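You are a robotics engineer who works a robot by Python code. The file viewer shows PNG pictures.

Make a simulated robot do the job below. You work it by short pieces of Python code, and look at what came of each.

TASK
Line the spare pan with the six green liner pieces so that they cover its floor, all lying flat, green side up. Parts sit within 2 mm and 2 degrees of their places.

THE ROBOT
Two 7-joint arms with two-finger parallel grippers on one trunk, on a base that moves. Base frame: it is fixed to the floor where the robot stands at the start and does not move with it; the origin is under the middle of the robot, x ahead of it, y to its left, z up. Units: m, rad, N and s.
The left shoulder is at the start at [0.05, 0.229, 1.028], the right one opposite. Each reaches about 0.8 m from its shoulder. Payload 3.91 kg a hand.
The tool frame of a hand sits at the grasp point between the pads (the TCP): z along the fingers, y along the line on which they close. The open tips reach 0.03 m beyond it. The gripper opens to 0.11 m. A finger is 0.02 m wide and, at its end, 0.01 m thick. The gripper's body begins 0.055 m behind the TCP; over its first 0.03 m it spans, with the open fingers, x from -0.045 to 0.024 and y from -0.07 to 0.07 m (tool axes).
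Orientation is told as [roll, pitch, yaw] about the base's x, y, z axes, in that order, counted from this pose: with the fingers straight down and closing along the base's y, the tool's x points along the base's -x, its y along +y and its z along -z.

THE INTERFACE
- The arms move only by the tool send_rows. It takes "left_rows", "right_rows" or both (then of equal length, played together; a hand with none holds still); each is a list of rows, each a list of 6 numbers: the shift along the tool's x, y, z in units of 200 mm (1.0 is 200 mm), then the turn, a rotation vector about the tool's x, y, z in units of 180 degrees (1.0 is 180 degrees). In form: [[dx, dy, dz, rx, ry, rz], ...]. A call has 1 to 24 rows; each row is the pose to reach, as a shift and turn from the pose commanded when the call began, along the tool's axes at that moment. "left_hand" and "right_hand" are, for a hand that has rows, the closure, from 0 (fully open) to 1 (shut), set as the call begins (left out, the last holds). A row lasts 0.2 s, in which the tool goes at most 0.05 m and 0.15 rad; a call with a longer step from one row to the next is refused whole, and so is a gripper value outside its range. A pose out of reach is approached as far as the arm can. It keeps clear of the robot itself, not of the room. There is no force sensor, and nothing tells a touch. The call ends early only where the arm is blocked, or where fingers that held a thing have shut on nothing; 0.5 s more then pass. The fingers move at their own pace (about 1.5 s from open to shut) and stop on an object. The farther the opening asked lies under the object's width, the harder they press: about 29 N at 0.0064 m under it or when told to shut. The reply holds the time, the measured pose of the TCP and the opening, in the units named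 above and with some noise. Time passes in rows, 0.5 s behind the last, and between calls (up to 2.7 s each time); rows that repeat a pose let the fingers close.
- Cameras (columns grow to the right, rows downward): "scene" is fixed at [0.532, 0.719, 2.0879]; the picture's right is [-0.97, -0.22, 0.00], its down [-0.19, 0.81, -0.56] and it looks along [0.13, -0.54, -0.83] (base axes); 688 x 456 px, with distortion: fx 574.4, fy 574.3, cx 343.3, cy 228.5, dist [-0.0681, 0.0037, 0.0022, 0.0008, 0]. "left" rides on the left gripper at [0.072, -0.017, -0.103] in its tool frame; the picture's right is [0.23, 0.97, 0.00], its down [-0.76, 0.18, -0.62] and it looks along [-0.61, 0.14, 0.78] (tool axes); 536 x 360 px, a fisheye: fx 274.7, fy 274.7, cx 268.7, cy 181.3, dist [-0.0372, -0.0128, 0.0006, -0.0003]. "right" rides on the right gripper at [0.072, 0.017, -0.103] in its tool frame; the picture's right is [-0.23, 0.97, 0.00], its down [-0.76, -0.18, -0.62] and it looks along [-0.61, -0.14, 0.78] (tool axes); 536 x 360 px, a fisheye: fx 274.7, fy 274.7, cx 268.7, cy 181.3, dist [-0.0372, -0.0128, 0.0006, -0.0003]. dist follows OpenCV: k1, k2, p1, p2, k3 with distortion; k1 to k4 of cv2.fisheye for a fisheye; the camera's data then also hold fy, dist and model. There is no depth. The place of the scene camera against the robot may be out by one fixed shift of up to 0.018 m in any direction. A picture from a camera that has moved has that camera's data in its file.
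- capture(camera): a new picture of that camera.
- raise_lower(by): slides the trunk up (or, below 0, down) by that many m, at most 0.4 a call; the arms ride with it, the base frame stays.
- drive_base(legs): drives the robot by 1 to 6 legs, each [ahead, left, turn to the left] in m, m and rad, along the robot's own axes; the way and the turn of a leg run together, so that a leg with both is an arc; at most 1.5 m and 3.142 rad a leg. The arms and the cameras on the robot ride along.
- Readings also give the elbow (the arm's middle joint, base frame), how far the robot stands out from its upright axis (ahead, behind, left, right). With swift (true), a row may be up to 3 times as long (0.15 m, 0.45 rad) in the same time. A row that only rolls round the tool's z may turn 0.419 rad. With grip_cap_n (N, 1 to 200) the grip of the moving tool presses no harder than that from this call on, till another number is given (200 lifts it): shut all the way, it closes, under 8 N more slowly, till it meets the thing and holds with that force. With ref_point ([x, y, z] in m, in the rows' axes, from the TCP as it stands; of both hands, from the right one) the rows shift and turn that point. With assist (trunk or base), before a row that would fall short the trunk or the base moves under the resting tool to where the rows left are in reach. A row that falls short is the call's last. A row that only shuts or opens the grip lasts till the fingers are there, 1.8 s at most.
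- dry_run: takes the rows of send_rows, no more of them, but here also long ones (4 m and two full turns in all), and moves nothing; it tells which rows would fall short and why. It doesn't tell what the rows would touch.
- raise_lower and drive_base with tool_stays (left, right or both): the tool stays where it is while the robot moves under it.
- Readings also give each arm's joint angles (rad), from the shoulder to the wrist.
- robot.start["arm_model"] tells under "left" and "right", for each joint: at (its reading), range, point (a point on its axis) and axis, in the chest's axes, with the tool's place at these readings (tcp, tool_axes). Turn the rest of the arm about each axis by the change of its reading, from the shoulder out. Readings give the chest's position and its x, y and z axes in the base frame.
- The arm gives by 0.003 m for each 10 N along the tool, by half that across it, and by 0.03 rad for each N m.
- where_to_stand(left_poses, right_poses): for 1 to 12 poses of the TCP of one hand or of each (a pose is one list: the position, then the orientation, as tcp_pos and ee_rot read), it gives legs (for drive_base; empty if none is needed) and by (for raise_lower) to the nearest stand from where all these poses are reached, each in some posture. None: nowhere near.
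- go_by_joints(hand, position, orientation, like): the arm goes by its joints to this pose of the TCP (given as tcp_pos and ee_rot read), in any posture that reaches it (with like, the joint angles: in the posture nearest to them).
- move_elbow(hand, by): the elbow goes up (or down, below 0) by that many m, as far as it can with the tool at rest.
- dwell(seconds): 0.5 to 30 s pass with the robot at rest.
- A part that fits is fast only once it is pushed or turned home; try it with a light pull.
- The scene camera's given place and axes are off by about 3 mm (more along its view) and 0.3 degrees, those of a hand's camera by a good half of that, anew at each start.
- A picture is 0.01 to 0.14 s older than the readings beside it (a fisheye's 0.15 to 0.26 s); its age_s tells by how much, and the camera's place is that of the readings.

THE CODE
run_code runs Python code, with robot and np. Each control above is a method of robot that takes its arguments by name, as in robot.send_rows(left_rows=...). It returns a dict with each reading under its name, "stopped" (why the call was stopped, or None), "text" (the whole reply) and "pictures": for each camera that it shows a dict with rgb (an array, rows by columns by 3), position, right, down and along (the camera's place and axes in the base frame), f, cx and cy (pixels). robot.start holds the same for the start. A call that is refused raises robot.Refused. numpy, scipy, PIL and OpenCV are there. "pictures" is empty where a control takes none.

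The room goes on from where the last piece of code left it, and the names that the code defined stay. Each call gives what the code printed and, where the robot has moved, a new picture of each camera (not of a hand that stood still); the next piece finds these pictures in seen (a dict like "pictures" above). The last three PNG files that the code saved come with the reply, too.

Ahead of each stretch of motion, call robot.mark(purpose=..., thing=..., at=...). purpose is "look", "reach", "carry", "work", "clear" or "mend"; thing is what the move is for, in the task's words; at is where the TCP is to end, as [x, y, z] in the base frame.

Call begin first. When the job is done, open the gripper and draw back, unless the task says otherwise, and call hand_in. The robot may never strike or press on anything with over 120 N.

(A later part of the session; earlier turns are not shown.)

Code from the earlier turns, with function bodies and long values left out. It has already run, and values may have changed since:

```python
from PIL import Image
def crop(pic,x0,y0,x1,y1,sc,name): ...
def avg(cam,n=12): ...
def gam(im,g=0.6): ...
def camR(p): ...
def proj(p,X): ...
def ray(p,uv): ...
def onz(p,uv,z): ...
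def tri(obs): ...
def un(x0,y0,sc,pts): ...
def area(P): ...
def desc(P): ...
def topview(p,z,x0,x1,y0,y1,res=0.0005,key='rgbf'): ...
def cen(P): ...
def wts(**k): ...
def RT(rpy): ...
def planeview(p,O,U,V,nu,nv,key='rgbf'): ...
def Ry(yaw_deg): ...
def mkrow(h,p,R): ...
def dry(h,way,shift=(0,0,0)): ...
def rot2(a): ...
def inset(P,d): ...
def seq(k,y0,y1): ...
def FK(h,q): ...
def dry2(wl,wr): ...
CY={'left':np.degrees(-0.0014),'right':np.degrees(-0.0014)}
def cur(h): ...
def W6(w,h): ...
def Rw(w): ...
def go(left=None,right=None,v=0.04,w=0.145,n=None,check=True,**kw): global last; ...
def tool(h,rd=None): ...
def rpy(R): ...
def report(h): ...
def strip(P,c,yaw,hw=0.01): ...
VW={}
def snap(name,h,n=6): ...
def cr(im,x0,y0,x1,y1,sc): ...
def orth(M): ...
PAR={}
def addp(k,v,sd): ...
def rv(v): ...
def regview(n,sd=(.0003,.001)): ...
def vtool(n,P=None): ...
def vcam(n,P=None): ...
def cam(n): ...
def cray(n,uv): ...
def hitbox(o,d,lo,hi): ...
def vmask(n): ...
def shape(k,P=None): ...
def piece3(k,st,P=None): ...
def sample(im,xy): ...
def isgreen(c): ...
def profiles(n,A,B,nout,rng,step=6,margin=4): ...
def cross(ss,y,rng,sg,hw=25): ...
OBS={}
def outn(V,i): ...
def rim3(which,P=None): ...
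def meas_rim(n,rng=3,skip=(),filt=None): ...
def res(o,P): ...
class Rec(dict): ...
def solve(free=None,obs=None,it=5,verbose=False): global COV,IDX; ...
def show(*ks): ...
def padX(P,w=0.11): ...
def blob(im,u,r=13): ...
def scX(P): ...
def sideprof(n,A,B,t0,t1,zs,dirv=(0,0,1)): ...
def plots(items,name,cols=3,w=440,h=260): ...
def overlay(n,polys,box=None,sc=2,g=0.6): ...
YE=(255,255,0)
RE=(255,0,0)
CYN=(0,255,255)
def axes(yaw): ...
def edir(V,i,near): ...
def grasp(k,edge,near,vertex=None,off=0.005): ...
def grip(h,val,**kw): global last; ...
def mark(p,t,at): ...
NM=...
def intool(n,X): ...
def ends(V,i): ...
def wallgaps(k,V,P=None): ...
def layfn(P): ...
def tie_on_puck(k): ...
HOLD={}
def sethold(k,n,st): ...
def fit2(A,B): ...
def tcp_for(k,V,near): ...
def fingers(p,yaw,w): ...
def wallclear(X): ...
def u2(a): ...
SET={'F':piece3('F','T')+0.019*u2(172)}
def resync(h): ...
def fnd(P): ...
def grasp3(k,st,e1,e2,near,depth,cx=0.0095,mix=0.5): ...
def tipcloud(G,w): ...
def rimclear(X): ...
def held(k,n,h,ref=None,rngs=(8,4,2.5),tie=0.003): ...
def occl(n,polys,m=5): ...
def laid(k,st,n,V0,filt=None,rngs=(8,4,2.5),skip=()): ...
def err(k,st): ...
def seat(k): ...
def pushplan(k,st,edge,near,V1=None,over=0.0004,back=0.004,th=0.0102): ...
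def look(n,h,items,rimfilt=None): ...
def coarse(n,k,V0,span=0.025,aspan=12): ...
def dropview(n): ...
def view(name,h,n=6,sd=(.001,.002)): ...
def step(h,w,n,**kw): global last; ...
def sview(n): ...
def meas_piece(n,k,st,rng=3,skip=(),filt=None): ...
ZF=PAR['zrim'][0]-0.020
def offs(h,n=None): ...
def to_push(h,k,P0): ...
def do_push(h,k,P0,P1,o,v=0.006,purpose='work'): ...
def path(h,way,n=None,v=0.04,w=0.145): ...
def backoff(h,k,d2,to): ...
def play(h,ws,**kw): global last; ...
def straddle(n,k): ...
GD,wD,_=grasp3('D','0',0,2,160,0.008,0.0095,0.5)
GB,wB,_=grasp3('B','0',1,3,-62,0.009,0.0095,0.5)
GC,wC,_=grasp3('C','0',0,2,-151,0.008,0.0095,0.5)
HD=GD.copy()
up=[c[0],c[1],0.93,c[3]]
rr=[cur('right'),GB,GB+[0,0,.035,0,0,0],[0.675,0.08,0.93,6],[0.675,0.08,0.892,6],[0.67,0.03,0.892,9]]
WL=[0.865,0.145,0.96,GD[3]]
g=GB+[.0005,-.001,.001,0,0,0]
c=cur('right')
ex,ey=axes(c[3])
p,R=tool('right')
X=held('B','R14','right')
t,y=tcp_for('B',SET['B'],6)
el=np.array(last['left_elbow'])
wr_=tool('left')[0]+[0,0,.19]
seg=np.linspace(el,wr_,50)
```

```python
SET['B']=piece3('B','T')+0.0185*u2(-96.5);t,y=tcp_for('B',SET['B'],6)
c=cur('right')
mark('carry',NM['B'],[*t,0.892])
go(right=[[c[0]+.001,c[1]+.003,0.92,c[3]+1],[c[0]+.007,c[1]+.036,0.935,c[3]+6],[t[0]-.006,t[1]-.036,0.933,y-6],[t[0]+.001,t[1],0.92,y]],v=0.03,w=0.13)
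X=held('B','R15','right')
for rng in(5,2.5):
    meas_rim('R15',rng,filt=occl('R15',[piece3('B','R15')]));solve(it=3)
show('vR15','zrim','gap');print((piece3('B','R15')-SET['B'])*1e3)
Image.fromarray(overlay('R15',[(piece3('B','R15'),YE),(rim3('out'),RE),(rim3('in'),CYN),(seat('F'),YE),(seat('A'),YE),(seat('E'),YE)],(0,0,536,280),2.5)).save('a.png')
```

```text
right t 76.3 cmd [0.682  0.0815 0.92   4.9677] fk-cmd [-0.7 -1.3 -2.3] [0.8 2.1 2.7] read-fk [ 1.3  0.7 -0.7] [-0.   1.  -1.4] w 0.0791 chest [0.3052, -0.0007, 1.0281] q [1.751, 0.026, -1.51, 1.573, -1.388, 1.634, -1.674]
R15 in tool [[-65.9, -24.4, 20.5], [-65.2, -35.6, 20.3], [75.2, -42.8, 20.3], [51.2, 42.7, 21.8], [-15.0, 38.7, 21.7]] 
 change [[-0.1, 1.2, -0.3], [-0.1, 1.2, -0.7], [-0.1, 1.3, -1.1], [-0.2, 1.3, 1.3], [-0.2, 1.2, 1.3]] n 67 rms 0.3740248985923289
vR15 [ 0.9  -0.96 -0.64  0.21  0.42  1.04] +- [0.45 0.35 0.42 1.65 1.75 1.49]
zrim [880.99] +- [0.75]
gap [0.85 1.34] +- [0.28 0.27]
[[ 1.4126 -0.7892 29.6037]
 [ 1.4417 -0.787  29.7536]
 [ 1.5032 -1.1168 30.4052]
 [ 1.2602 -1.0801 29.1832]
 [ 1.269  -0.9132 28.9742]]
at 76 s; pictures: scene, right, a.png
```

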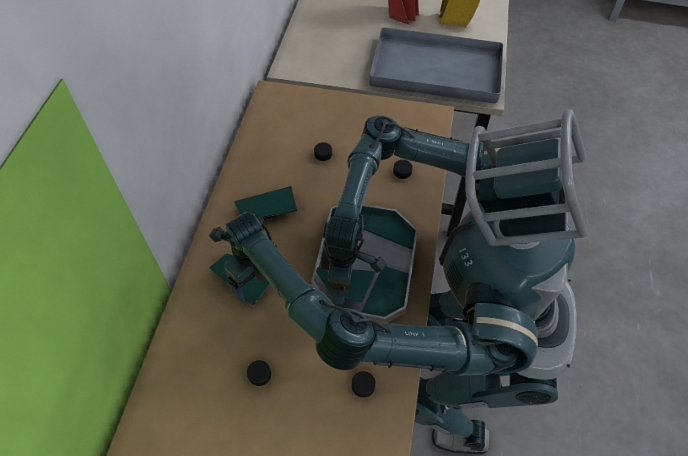

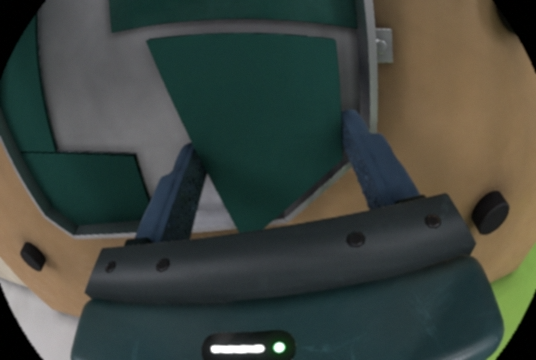

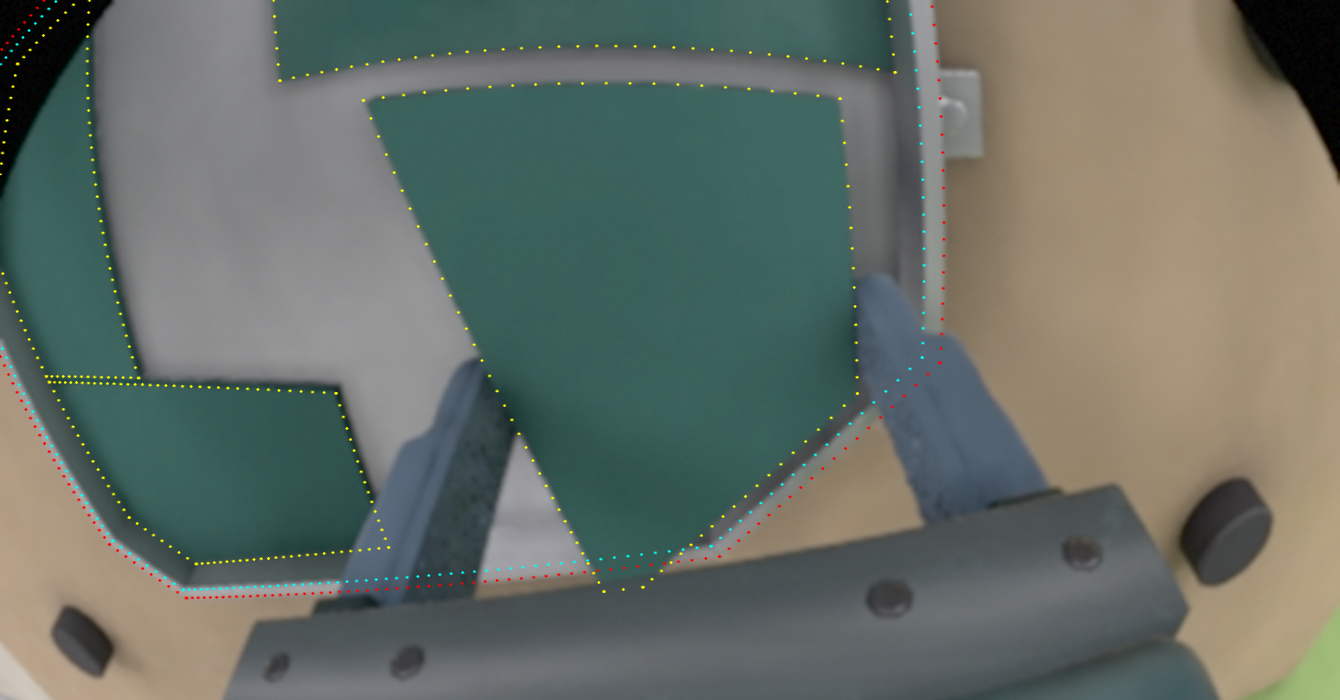

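```python
c=cur('right')
go(right=[[c[0]-.0013,c[1],ZF+0.033,y]],v=0.011)
grip('right',1-0.085/0.11)
def look2(n,h,items,extra=()):
    view(n,h);meas_rim(n,5);solve(free=['v'+n],obs=[(n,'rim')]);meas_rim(n,2.5)
    for k,st,V,skip in items: laid(k,st,n,V,skip=skip,rngs=(6,3,2.5))
    solve(it=3);show('v'+n)
    for k,st,V,skip in items: err(k,st);print('   pts',np.bincount(OBS[n,k]['e']) if (n,k) in OBS else None)
    Image.fromarray(overlay(n,[(piece3(k,st),YE) for k,st,V,sk in items]+[(rim3('out'),RE),(rim3('in'),CYN)]+[(V,(255,128,0)) for V in extra],(0,0,536,280),2.5)).save('a.png')
look2('R16','right',[('B','s',SET['B'],(2,))]);print(intool('R16',piece3('B','s'))*1e3)
assert np.abs(piece3('B','s')-SET['B'])[:,:2].max()<0.003 and len(OBS['R16','B']['e'])>30
P0,P1=pushplan('B','s',1,9,back=0.005);print(P0,P1)
to_push('right','B',P0)
look2('R17','right',[('B','s2',piece3('B','s'),(2,))],[seat(k) for k in 'AEF'])
```

```text
right t 77.5 cmd [0.6807 0.0815 0.8939 4.9677] fk-cmd [-1.4 -0.2 -3.6] [0.7 3.4 2.9] read-fk [2.4 1.  1.3] [-2.  -0.5 -1.6] w 0.0791 chest [0.3042, -0.0, 1.0293] q [1.719, 0.026, -1.56, 1.595, -1.419, 1.581, -1.662]
right t 78.1 cmd [0.6807 0.0815 0.8939 4.9677] fk-cmd [-1.1 -0.2 -2.9] [0.7 1.3 2.9] read-fk [2.  0.9 0.5] [-2.   1.6 -1.6] w 0.0848 chest [0.3042, -0.0001, 1.0293] q [1.721, 0.026, -1.56, 1.595, -1.419, 1.581, -1.662]
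vR16 [ 0.37 -0.2   0.26 -0.81 -0.61 -0.2 ] +- [0.61 0.31 0.31 1.4  1.66 1.54]
B s centre off [ -2.71 -17.5 ] deg 0.24 wall gaps [ 3.9  3.9 18.5 18.2 14.9 14.7]
   pts [ 0 25  0 11 13]
[[-66.0799 -24.226   24.6017]
 [-65.4281 -35.3741  24.5952]
 [ 74.9482 -43.0126  24.9379]
 [ 51.1948  42.643   24.9415]
 [-15.0155  38.7579  24.7743]]
[0.6648 0.0246 8.208 ] [0.669  0.0482 7.9678]
right t 78.8 cmd [0.6807 0.0815 0.9052 4.9677] fk-cmd [-0.5  0.4 -2.2] [2.1 3.2 3.5] read-fk [ 2.2 -0.3  1.3] [-1.4 -0.1 -2.2] w 0.0848 chest [0.3042, -0.0001, 1.0292] q [1.738, 0.024, -1.541, 1.583, -1.4, 1.6, -1.669]
right t 80.5 cmd [0.6648 0.0246 0.9022 8.208 ] fk-cmd [-1.9 -0.7 -2.5] [-6.9  4.4 -3.8] read-fk [1.5 3.1 1.3] [1.2 0.8 1.5] w 0.0002 chest [0.3042, -0.0001, 1.0293] q [1.73, 0.208, -1.534, 1.815, -1.398, 1.607, -1.67]
vR17 [-0.43 -0.33  0.67 -1.72  0.02  1.22] +- [0.8  0.33 0.24 1.27 1.34 1.36]
B s2 centre off [ -3.08 -17.43] deg 0.17 wall gaps [ 4.3  4.3 18.3 18.2 15.1 15.1]
   pts [ 0 16  0 14  6]
at 80 s; pictures: scene, right, a.png
```

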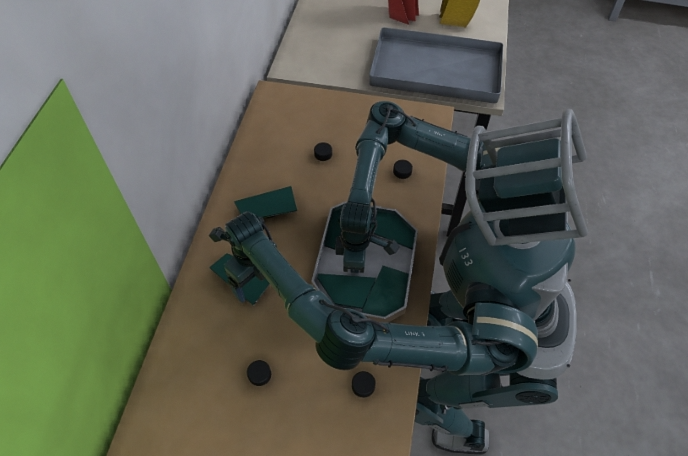

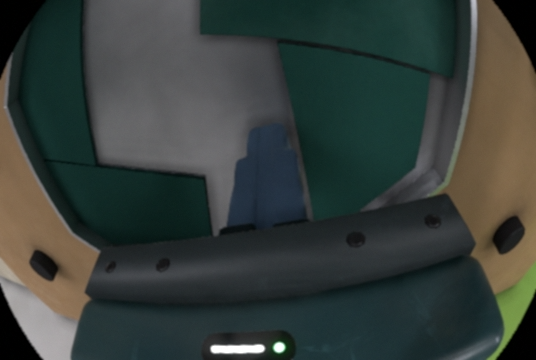

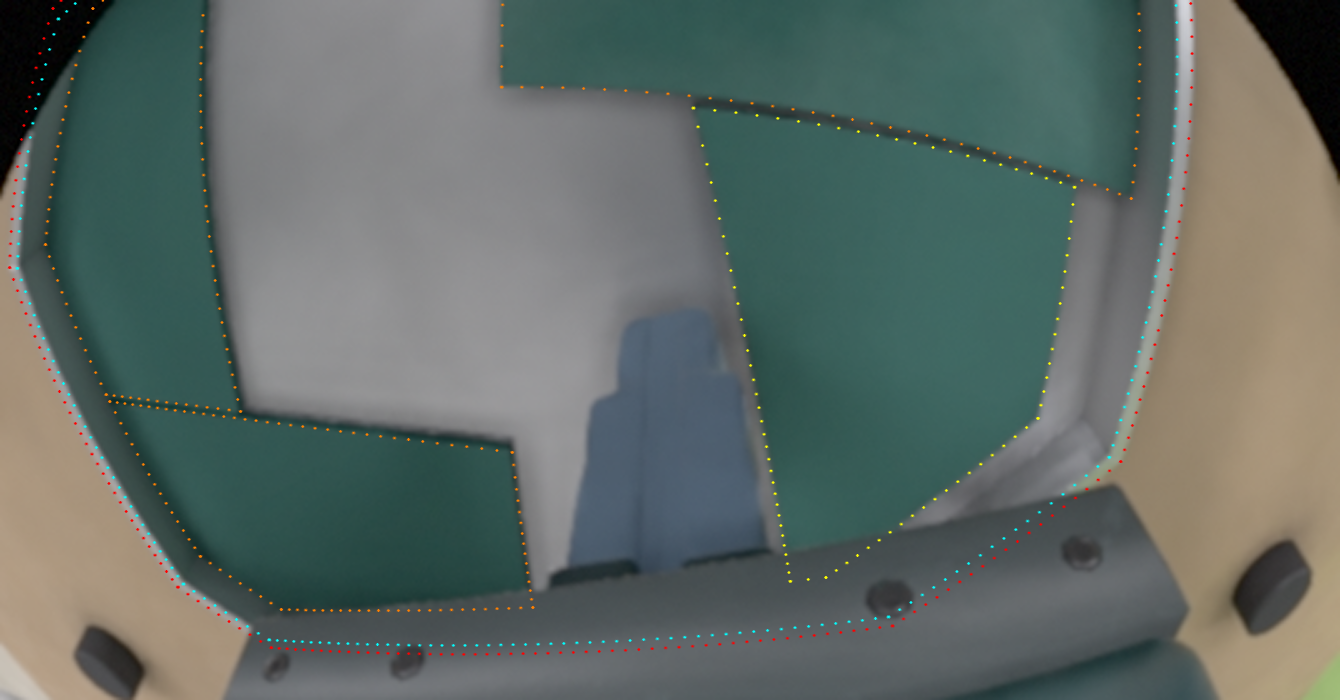

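```python
P0,P1=pushplan('B','s2',1,9,back=0.005,over=0.0008,th=0.010)
do_push('right','B',P0,P1,np.array([-0.0014,-0.0003,-0.0023]))
look2('R18','right',[('B','f',seat('B'),()),('A','f3',seat('A'),()),('F','f3',seat('F'),()),('E','f3',seat('E'),(4,))]);print(intool('R18',piece3('B','f'))*1e3)
crop(gam(VW['R18']['rgbf'],0.5),140,0,480,240,4,'b.png')
```

```text
right t 82.3 cmd [0.6697 0.0488 0.8945 7.9883] fk-cmd [-2.1  0.1 -2. ] [-7.1  5.4  2. ] read-fk [1.1 0.6 1.2] [-0.8  0.5 -3.3] w 0.0002 chest [0.3042, -0.0001, 1.0293] q [1.717, 0.127, -1.546, 1.731, -1.415, 1.597, -1.677]
vR18 [ 0.3  -1.36  0.36 -1.15 -0.18  0.29] +- [0.66 0.4  0.33 1.82 1.57 1.44]
B f centre off [ 0.87 -0.3 ] deg -0.02 wall gaps [-0.  -0.   1.2  1.2  0.3  0.5]
   pts [ 0 12]
A f3 centre off [-1.38  0.25] deg -0.03 wall gaps [-0.5 -0.6 -0.3 -0.2  0.6  0.5]
   pts [ 0  0  0 18  5]
F f3 centre off [-0.33 -1.56] deg 0.44 wall gaps [ 1.8  0.9 -0.1 -0.4 -0.6 -1. ]
   pts [13  7]
E f3 centre off [-0.85 -1.16] deg -0.37 wall gaps [-0.6 -0.3 -0.8 -0.2 -0.   0.3]
   pts [ 0  0  0 23]
[[-87.4526  20.2973  25.6611]
 [-86.1622   9.1631  25.7447]
 [ 54.5285   9.4735  26.8829]
 [ 25.8959  93.7879  26.0971]
 [-40.0442  86.0923  25.6132]]
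at 82 s; pictures: scene, right, a.png, b.png
```

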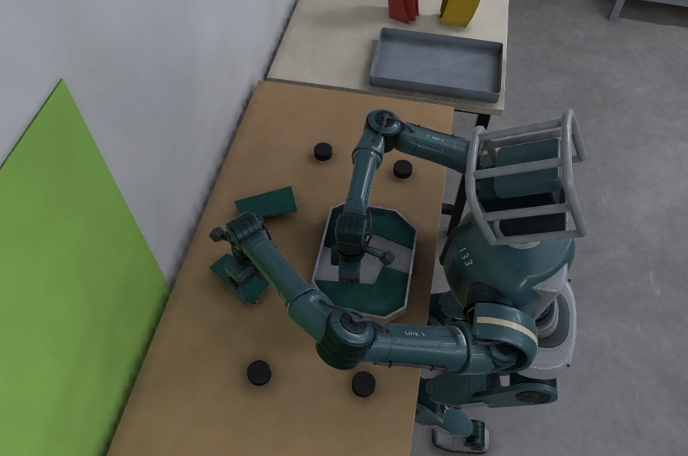

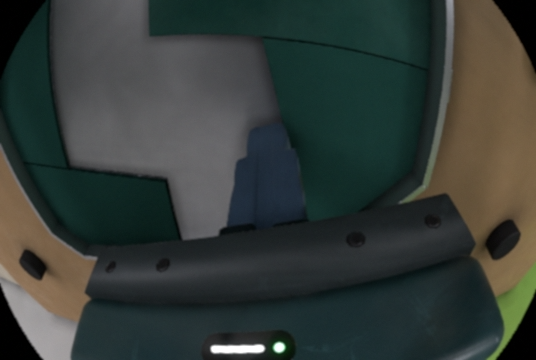

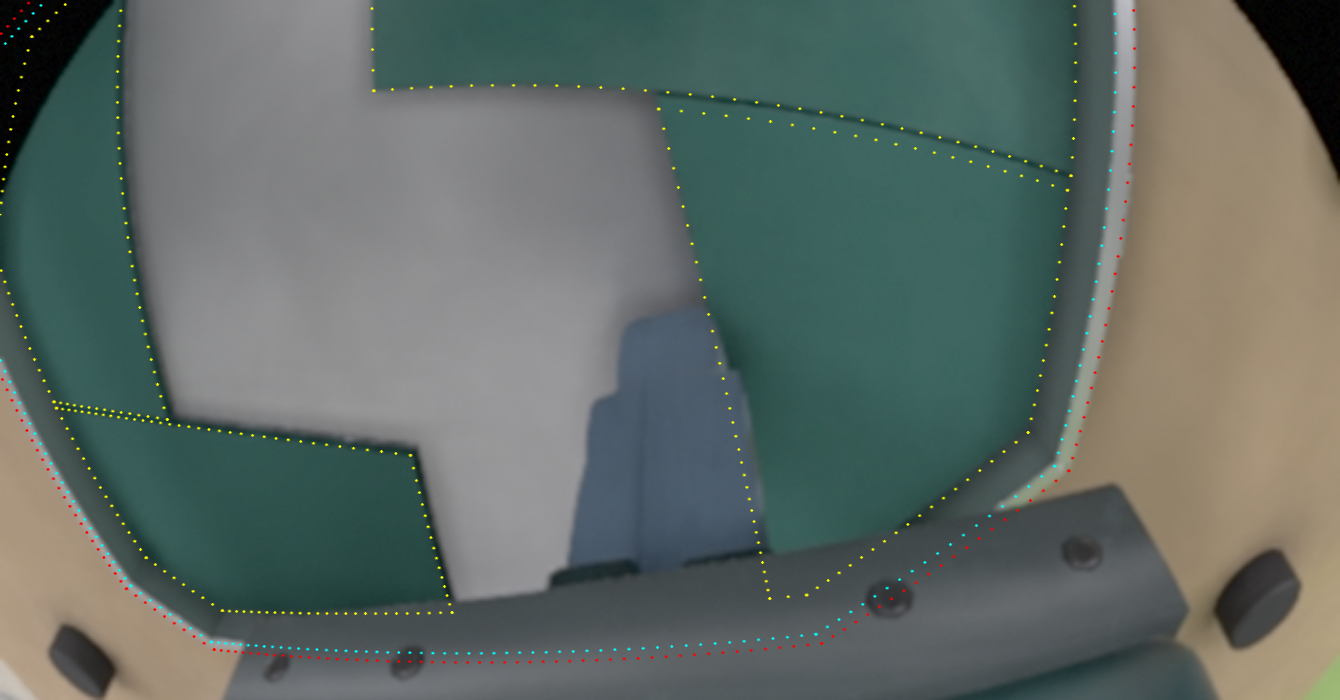

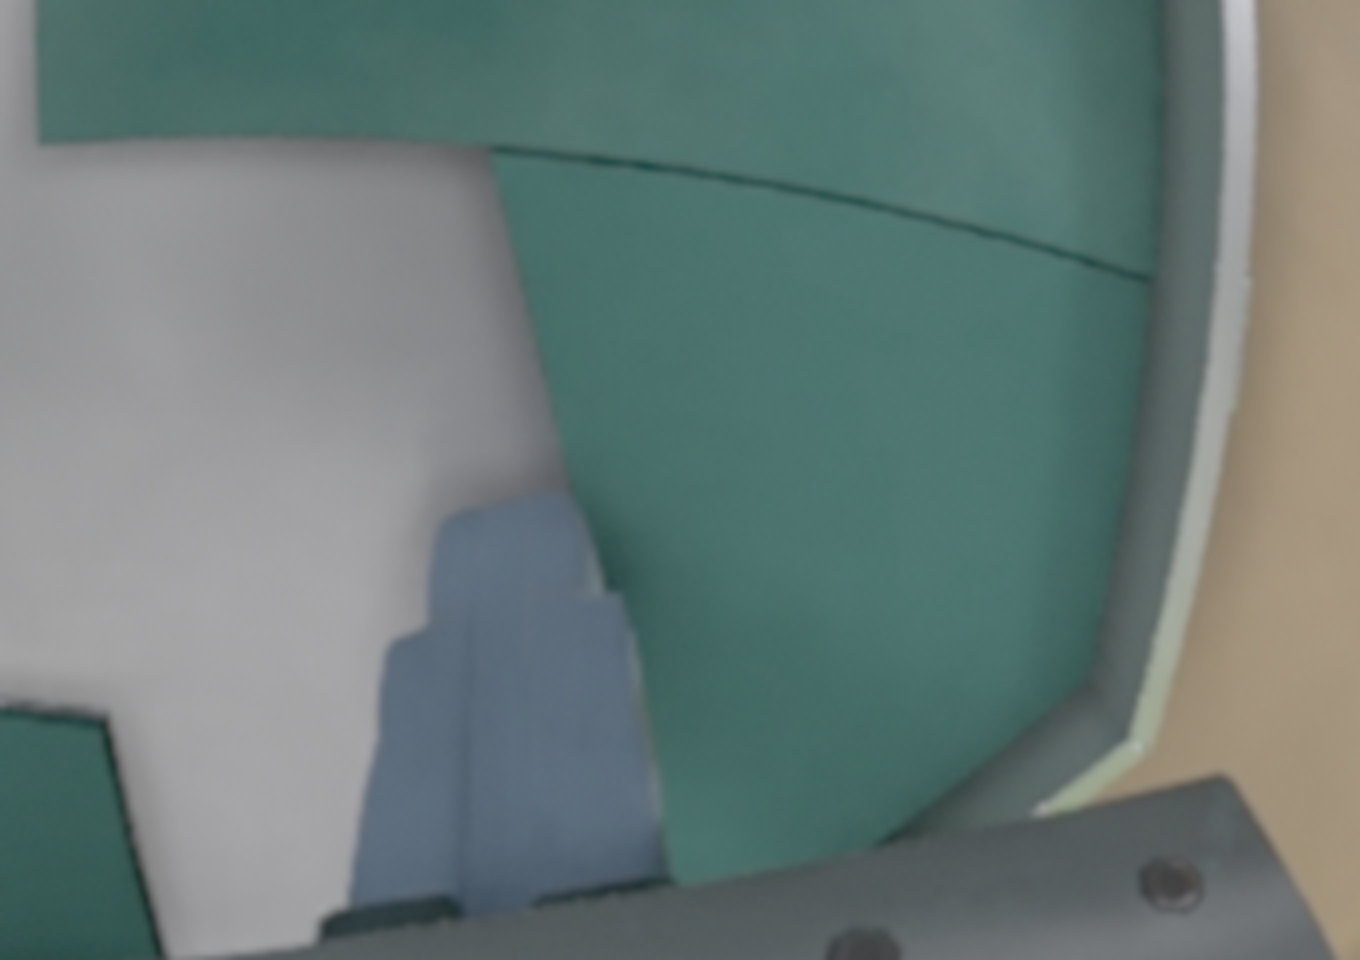

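```python
xs=np.arange(-.006,.008,.0001);it=[]
V=seat('A')
for n,t0,t1 in[('R17',.2,.35),('R17',.55,.68),('R16',.4,.68),('R18',.08,.2),('R18',.25,.4),('R18',.45,.58),('R18',.7,.95)]:
    it.append(('%s A3 %.2f'%(n,t0),xs*1e3,sideprof(n,V[3],V[4],t0,t1,xs,outn(V,3))))
V=seat('E')
for n in['R18','R17']: it.append((n+' E4',xs*1e3,sideprof(n,V[4],V[0],.1,.6,xs,outn(V,4))))
V=seat('B')
for i in(3,4): it.append(('R18 B%d'%i,xs*1e3,sideprof('R18',V[i],V[(i+1)%5],.15,.5,xs,outn(V,i))))
V=seat('A');it.append(('R18 A2',xs*1e3,sideprof('R18',V[2],V[3],.6,.9,xs,outn(V,2))))
plots(it,'a.png');show('gap','wall','b_left','b_right','br_left','br_right')
```

```text
gap [0.85 1.26] +- [0.28 0.25]
wall [4.99] +- [0.19]
b_left [5.44] +- [61.54]
b_right [-88.72] +- [62.1]
br_left [254.84] +- [91.2]
br_right [194.7] +- [97.7]
at 82 s; pictures: a.png
```

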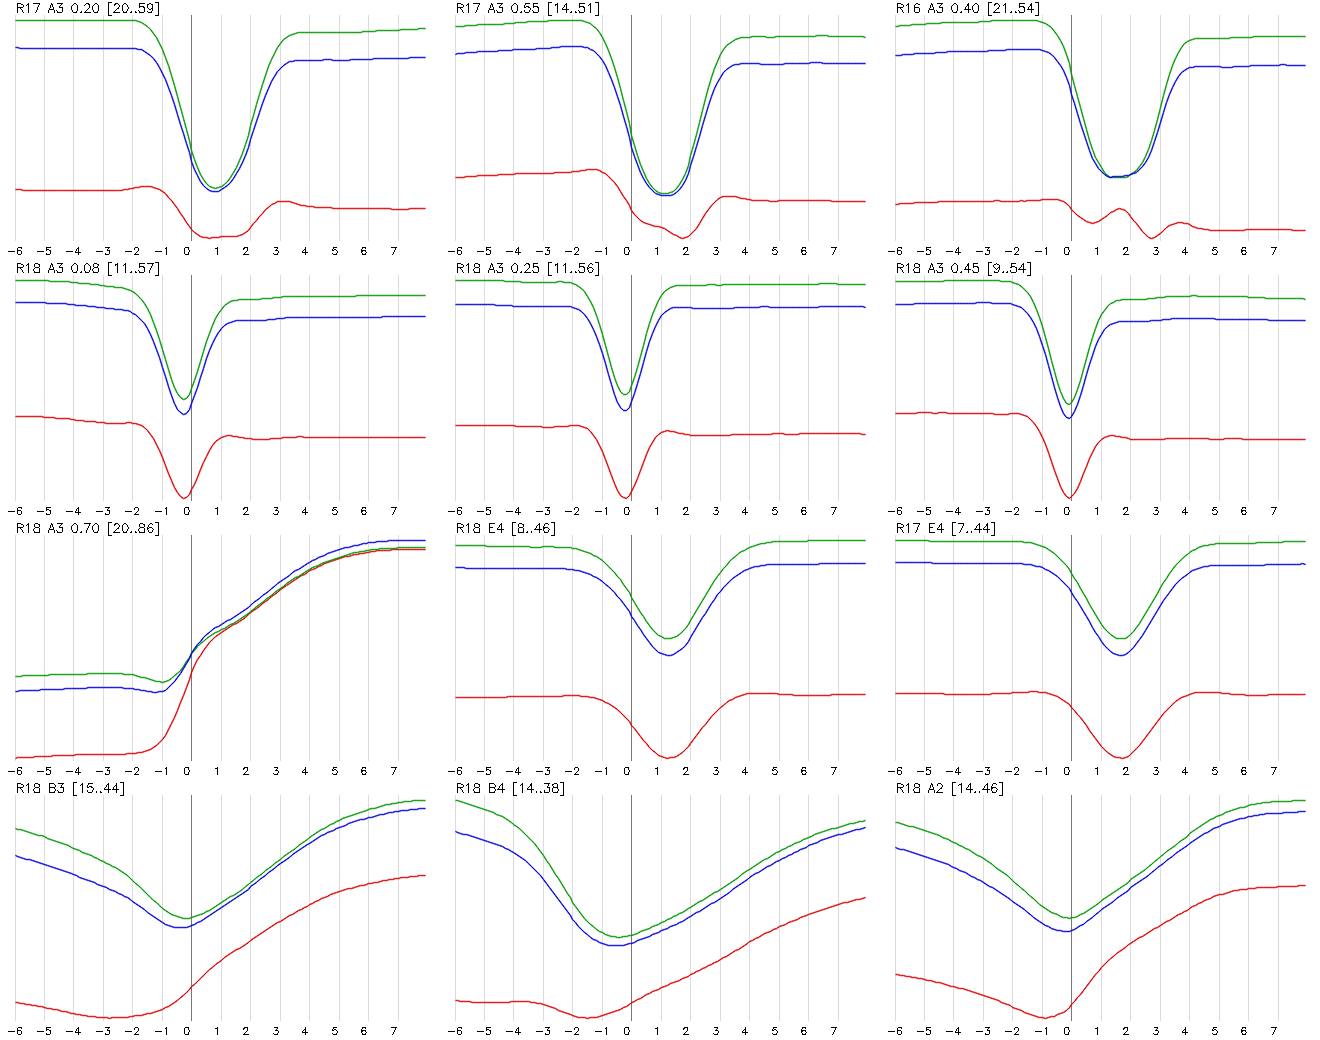

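```python
c=cur('right');mark('work',NM['B'],c[:3]+[.0025,.001,0])
go(right=[[c[0]+.0028,c[1]+.0011,c[2],c[3]]],n=3)
look2('R19','right',[('B','f2',seat('B'),()),('A','f3',seat('A'),()),('F','f3',seat('F'),()),('E','f3',seat('E'),(4,))]);print(intool('R19',piece3('B','f2'))*1e3)
it=[];V=seat('A')
for n in['R18','R19']:
    for t0,t1 in[(.08,.2),(.25,.4),(.45,.58)]: it.append(('%s A3 %.2f'%(n,t0),xs*1e3,sideprof(n,V[3],V[4],t0,t1,xs,outn(V,3))))
plots(it,'b.png')
```

```text
right t 83.0 cmd [0.6725 0.0499 0.8945 7.9883] fk-cmd [-2.9 -0.8 -1.3] [-6.9  5.5  2.2] read-fk [1.7 1.1 1.3] [-0.   0.6 -1.6] w 0.0002 chest [0.3042, -0.0001, 1.0293] q [1.717, 0.126, -1.545, 1.723, -1.415, 1.599, -1.684]
vR19 [-0.33 -0.05  0.67 -0.53 -0.13 -0.1 ] +- [0.48 0.32 0.29 1.4  1.39 1.21]
B f2 centre off [0.68 1.03] deg 0.13 wall gaps [ 0.1  0.1 -0.1 -0.2 -0.4 -0.4]
   pts [ 0 12]
A f3 centre off [-1.16  0.2 ] deg -0.03 wall gaps [-0.3 -0.4 -0.1  0.   0.6  0.6]
   pts [ 0  0  0 19  4]
F f3 centre off [-0.17 -1.58] deg 0.39 wall gaps [ 1.6  0.8 -0.2 -0.5 -0.6 -1. ]
   pts [15  7]
E f3 centre off [-0.81 -1.16] deg -0.22 wall gaps [-0.5 -0.3 -0.7 -0.3 -0.   0.2]
   pts [ 0  0  0 23]
[[-85.9173  20.4992  26.6639]
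 [-84.6585   9.3581  26.7388]
 [ 56.0439   9.2641  27.8794]
 [ 27.6504  93.6687  27.1591]
 [-38.317   86.162   26.6682]]
at 83 s; pictures: scene, a.png, b.png
```

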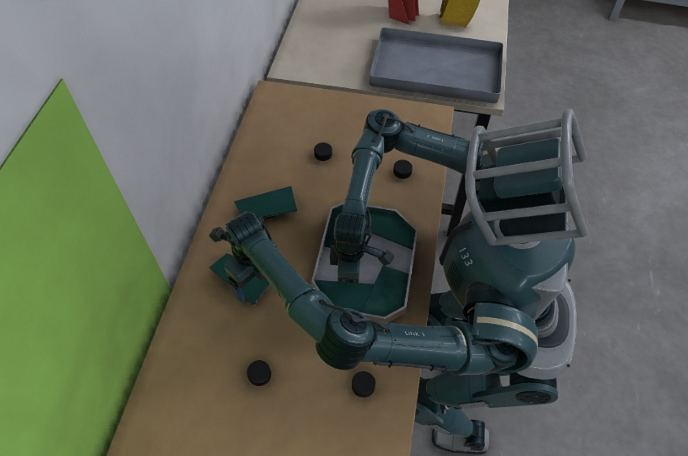

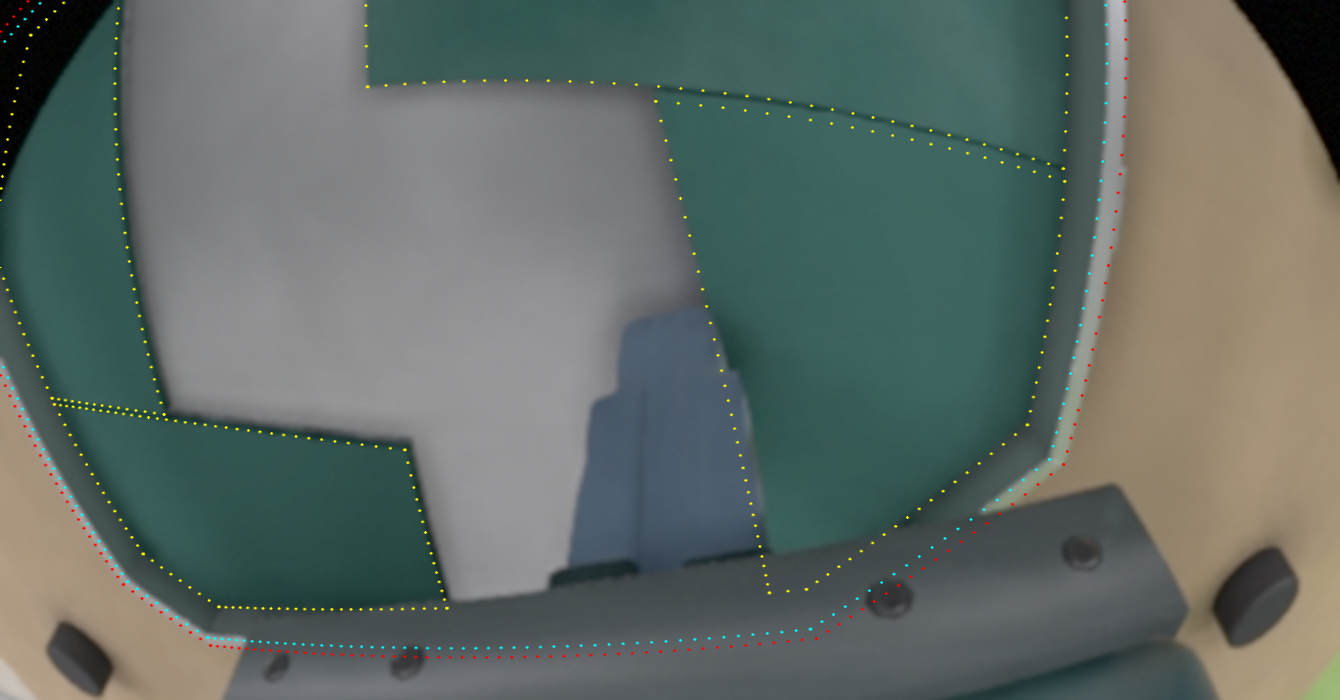

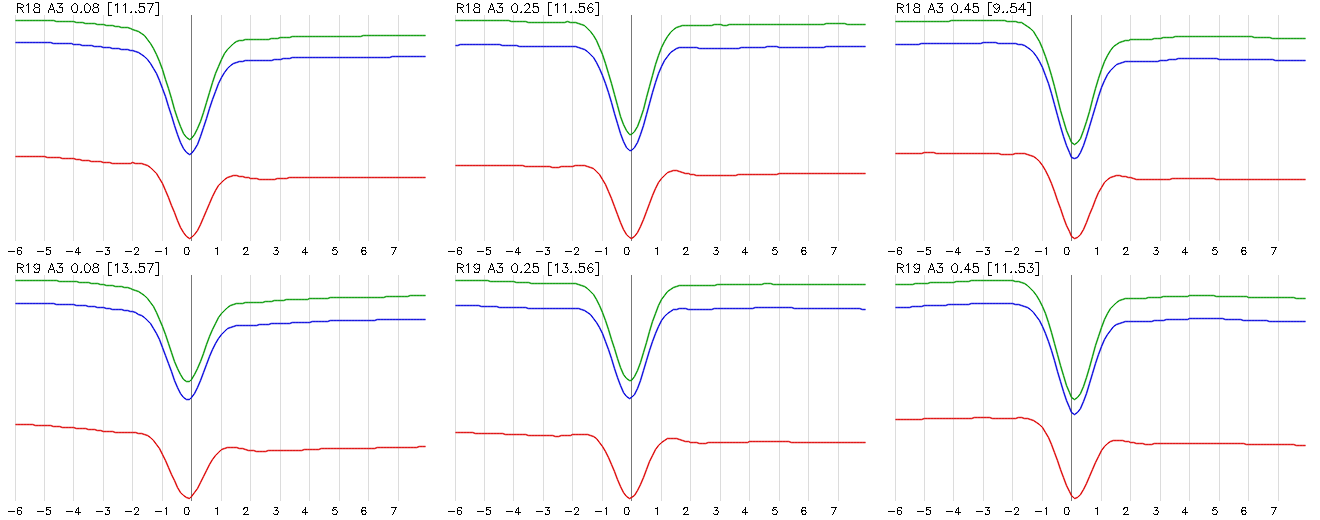

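```python
c=cur('right');mark('work',NM['B'],[0.675,0.09,0.896])
y_=c[3]
W=[[c[0],c[1]-.003,c[2]+.002],[c[0],c[1]-.003,0.903],[c[0]-.001,c[1]+.010,0.906],[c[0]-.001,c[1]+.028,0.906],[c[0]-.001,c[1]+.038,0.904],[c[0]-.001,c[1]+.040,0.9015],[c[0]-.001,c[1]+.040,0.899],[c[0]-.001,c[1]+.040,0.897],[c[0]-.0005,c[1]+.040,0.8962],[c[0]+.001,c[1]+.040,0.8962],[c[0]+.0022,c[1]+.040,0.8962],[c[0]+.0025,c[1]+.040,0.8962]]
play('right',[np.array([*w,y_,0,0]) for w in W])
view('R20','right');meas_rim('R20',5);solve(free=['vR20'],obs=[('R20','rim')]);meas_rim('R20',2.5);laid('A','f3','R20',None);solve(it=3)
it=[];V=seat('A')
for n in['R19','R20']:
    for t0,t1 in[(.08,.2),(.25,.4),(.45,.58)]: it.append(('%s A3 %.2f'%(n,t0),xs*1e3,sideprof(n,V[3],V[4],t0,t1,xs,outn(V,3))))
plots(it,'b.png');print(intool('R20',seat('B'))*1e3)
Image.fromarray(overlay('R20',[(seat(k),YE) for k in 'ABEF'],(0,0,536,280),2.5)).save('a.png')
```

```text
right t 85.5 cmd [0.675  0.0899 0.8962 7.9883] fk-cmd [-3.3  0.   0.8] [-0.5  4.3  2.3] read-fk [1.8 0.5 0.2] [ 0.3 -2.3  0.3] w 0.0002 chest [0.3037, -0.0002, 1.0293] q [1.721, -0.002, -1.539, 1.587, -1.415, 1.6, -1.691]
[[-78.2594 -20.3627  30.3904]
 [-76.9592 -31.5049  30.3876]
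 [ 63.7492 -31.0948  31.1336]
 [ 35.0424  53.2167  31.0543]
 [-30.8988  45.4709  30.6982]]
at 86 s; pictures: scene, right, b.png, a.png
```

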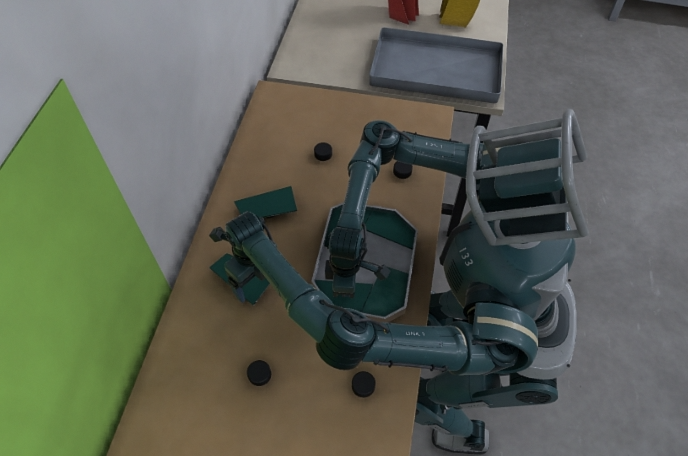

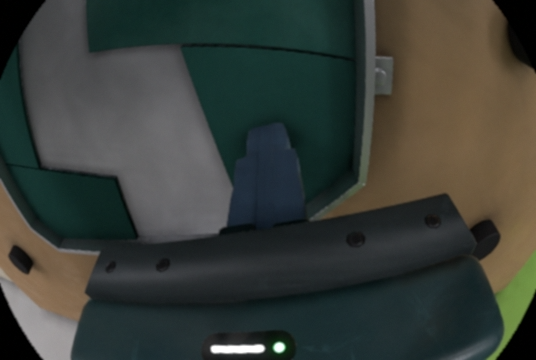

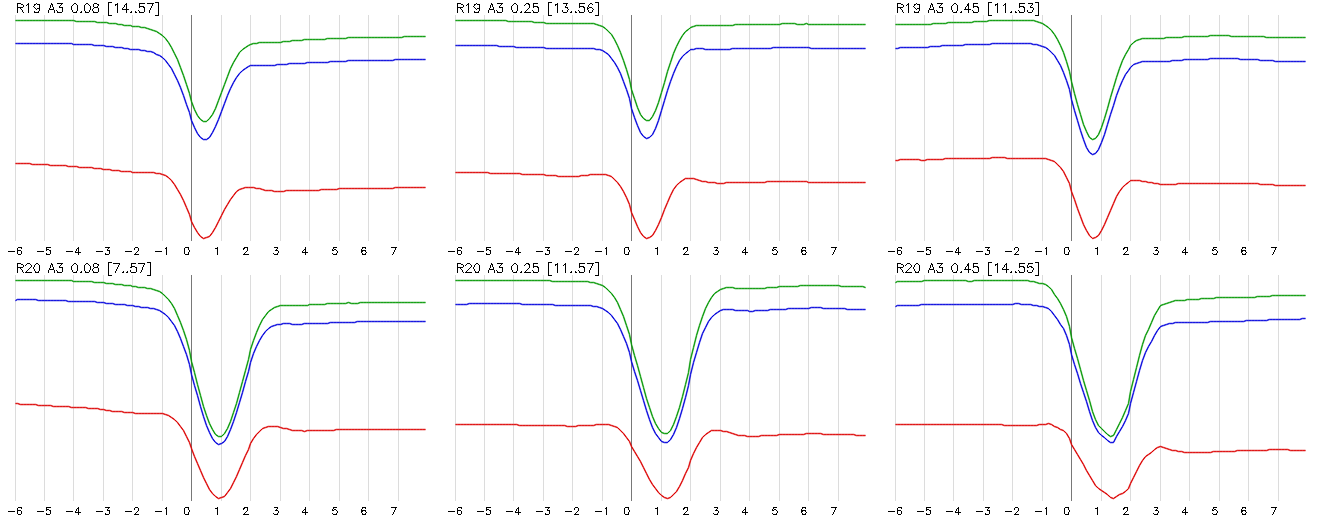

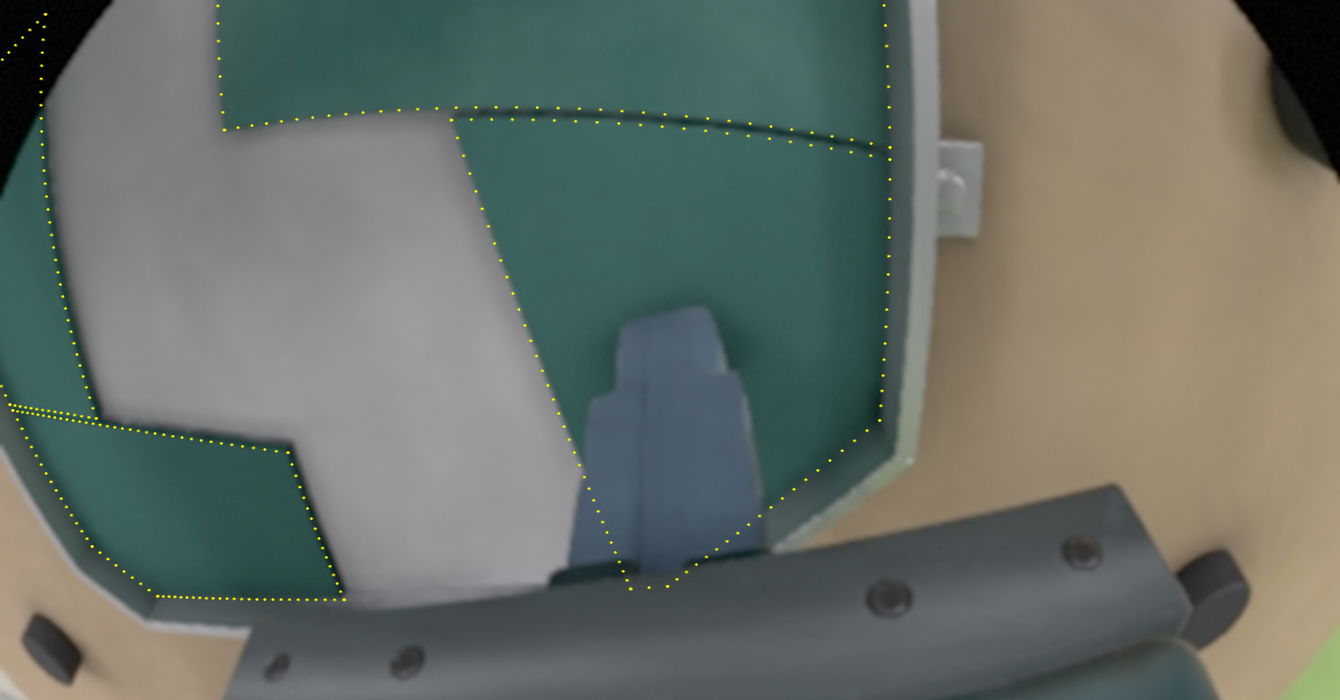

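```python
GD,wD,_=grasp3('D','0',0,2,160,0.0085,0.0095,0.5);GC,wC,_=grasp3('C','0',0,2,-151,0.0085,0.0095,0.5)
HC=[0.918,-0.119,0.955,GC[3]]
c=cur('right');mark('clear',NM['B'],HC)
play('right',[c+[-.0005,0,.004,0,0,0],c+[-.0005,0,.014,0,0,0],c+[0,-.002,.032,-2,0,0]])
c=cur('right');g=GD+[0,0,.001,0,0,0]
mark('reach',NM['D'],GD)
go(right=[[c[0]+.012,c[1]-.025,0.948,c[3]-14],[0.78,-0.055,0.957,-70],HC],left=[g+[-.006,.004,.035,-1,0,0],g+[0,0,.018,0,0,0],g],right_hand=float(1-(wC+0.014)/0.11),w=0.146)
view('L24','left');view('R21','right')
for rng in(6,2.5):
    meas_piece('L24','D','0',rng);meas_rim('L24',rng);meas_piece('R21','C','0',rng);meas_rim('R21',rng);solve(it=3)
show('vL24','vR21','ztop','gap');straddle('L24','D');print(np.round(layfn(PAR)*.15,1))
```

```text
right t 86.5 cmd [0.675  0.0879 0.9282 5.9883] fk-cmd [-2.4 -2.5 -2.6] [-4.   6.7  0.4] read-fk [1.3 2.2 1.3] [ 3.4 -0.8 -1. ] w 0.0002 chest [0.3041, -0.0001, 1.0292] q [1.766, 0.007, -1.497, 1.573, -1.368, 1.648, -1.667]
left t 91.3 cmd [  0.9296   0.1015   0.9021 159.8372] fk-cmd [-0.7  0.1 -0.2] [ 1.1  2.6 -2. ] read-fk [1.1 0.3 0.7] [-0.4 -0.8  0.3] w 0.0919 chest [0.3042, -0.0, 1.0289] q [1.812, 0.061, -2.011, 0.618, -1.087, 1.536, 0.141]
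right t 91.3 cmd [   0.918   -0.119    0.955 -151.06 ] fk-cmd [-1.6  0.3 -2.3] [ 1.6 -0.2  0.7] read-fk [ 1.7 -0.2  0.8] [-2.1  1.1 -0.2] w 0.0897 chest [0.3042, -0.0, 1.0289] q [1.815, 0.155, -1.696, 0.712, -1.346, 1.696, 0.049]
vL24 [ 1.13 -0.61 -0.18  0.36 -0.51  0.01] +- [0.34 0.27 0.32 1.59 1.67 0.95]
vR21 [ 0.66 -0.47  0.09 -0.04 -0.53  1.1 ] +- [0.44 0.37 0.33 1.58 1.77 1.18]
ztop [879.73] +- [0.75]
gap [0.84 1.36] +- [0.26 0.2 ]
L24 D centroid [-9.8167 -0.4907] mid y -0.039749486094736025 w 0.07758458707532209 depth 7.573467590582993 
 [[64.8, 27.8, 22.2], [-74.5, 48.2, 22.6], [-77.6, -48.4, 22.6], [74.7, -26.9, 22.2]]
[ 0.1 -0.1  0.   0.1  0.  -0.1 -0.  -0.  -0.   0.  -0.1  0.1  0.  -0.   0.   0.   0.  -0.  -0.1  0.1 -0.  -0.   0.1 -0.  -0.1 -0.1  0.   0.1 -0.  -0.   0.
  0.  -0.1  0.1  0.  -0.   0.   0.  -0.  -0.   0.   0.   0.1 -0.1 -0.   0.  -0.   0.   0. ]
at 91 s; pictures: scene, right, left
```

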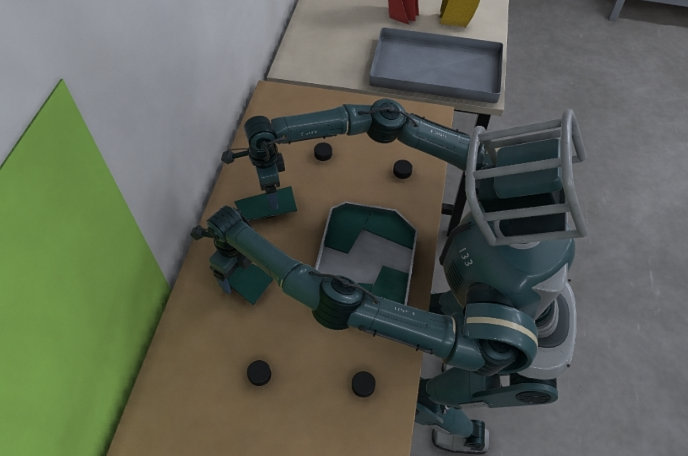

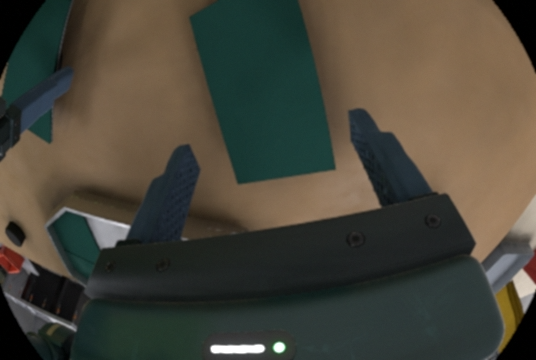

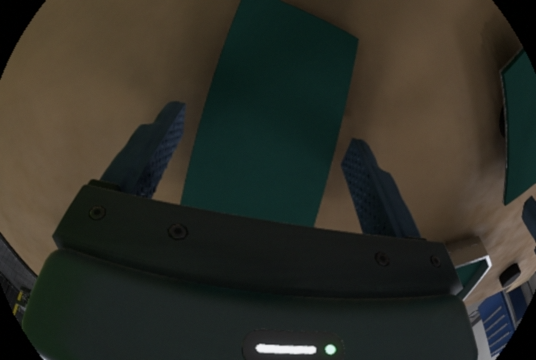

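```python
c=cur('left')
step('left',c+[0,0,-.0008,0,0,0],4,left_hand=1.0,grip_cap_n=15)
sethold('D','L24','0')
X=held('D','L25','left');print(cen(X[:,:2])*1e3)
sethold('D','L25','L25')
t,y=tcp_for('D',piece3('D','T'),0);print(t,y)
```

```text
left t 92.8 cmd [  0.9296   0.1015   0.9013 159.8372] fk-cmd [-0.6  0.1  1.1] [ 1.2  1.7 -2. ] read-fk [1.  0.3 0.3] [-0.5  0.1  0.3] w 0.0775 chest [0.3042, -0.0001, 1.0289] q [1.813, 0.061, -2.011, 0.618, -1.087, 1.536, 0.141]
L25 in tool [[65.5, 27.2, 20.4], [-73.8, 47.0, 19.4], [-76.6, -49.1, 28.9], [75.6, -27.3, 25.7]] 
 change [[0.7, -0.7, -1.9], [0.7, -1.2, -3.1], [1.0, -0.7, 6.2], [0.9, -0.4, 3.4]] n 47 rms 0.4351833566738082
[-8.9934 -1.2262]
[0.6771 0.0205] -0.17247456392587424
at 93 s; pictures: scene, left
```

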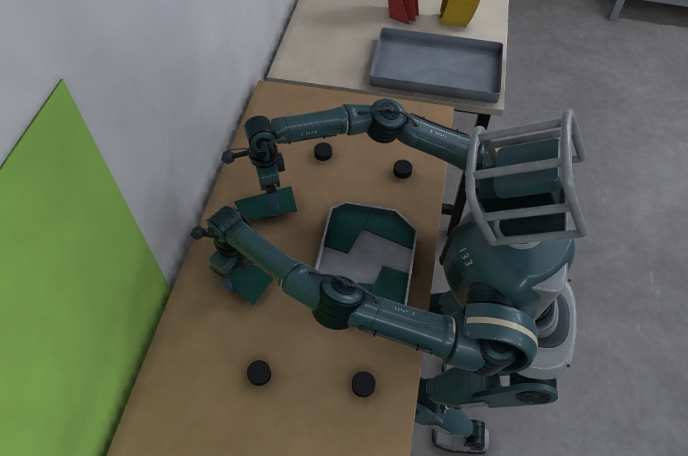

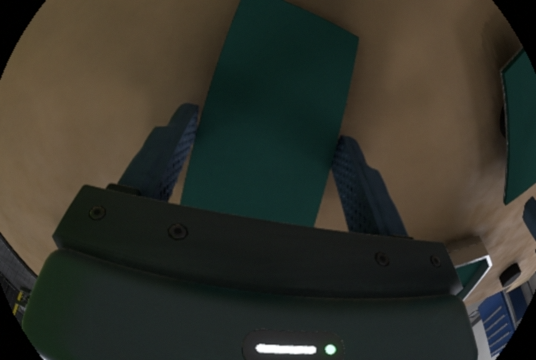

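```python
solve(free=['pDL25'],obs=[('L25','D')]);show('pDL25');o=OBS['L25','D'];print(np.bincount(o['e']),np.round(res(o,PAR),1))
q=PAR['pDL25'].copy();addp('pDL25',[*q[:4],0,0],[.02,.02,.2,.02,.003,.003]);solve(free=['pDL25'],obs=[('L25','D')]);print(np.round(res(o,PAR),1),np.sqrt(np.mean(res(o,PAR)**2)));print(intool('L25',piece3('D','L25'))*1e3)
Image.fromarray(np.vstack([overlay('L24',[(piece3('D','0'),YE)],(110,0,430,235),3,.45),overlay('L25',[(piece3('D','L25'),YE)],(110,0,430,235),3,.45)])).save('a.png')
```

```text
pDL25 [921.21 114.37  -3.12 878.38 -93.13  29.06] +- [ 0.33  0.47  2.6   1.21 79.06 27.51]
[20  0 16 11] [ 0.   0.1 -0.4 -0.5  0.   0.1 -0.8  0.1  0.   0.4  2.   0.2 -0.1 -0.1 -0.   0.2  0.1 -0.2 -0.3 -0.1  0.  -0.  -0.1 -0.3 -0.3 -0.   0.3  0.4 -0.   0.1  0.1
 -0.1 -0.1  0.3  0.1 -0.3  0.6 -0.1 -0.6 -0.5  0.   0.8  0.9 -0.2 -0.3 -0.1 -0.3]
[ 0.   0.1 -0.4 -0.5  0.   0.1 -0.8  0.1  0.   0.4  2.   0.2 -0.1 -0.1 -0.   0.3  0.1 -0.2 -0.3 -0.1 -0.  -0.1 -0.2 -0.3 -0.3 -0.   0.3  0.4 -0.   0.2  0.1
 -0.1 -0.1  0.4  0.2 -0.3  0.9  0.1 -0.4 -0.4  0.1  0.8  0.8 -0.3 -0.5 -0.3 -0.6] 0.4533112175225221
[[ 65.4668  27.7798  22.1268]
 [-73.8107  48.0138  22.384 ]
 [-76.8846 -48.5194  22.436 ]
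 [ 75.4397 -26.9553  22.1337]]
at 93 s; pictures: a.png
```

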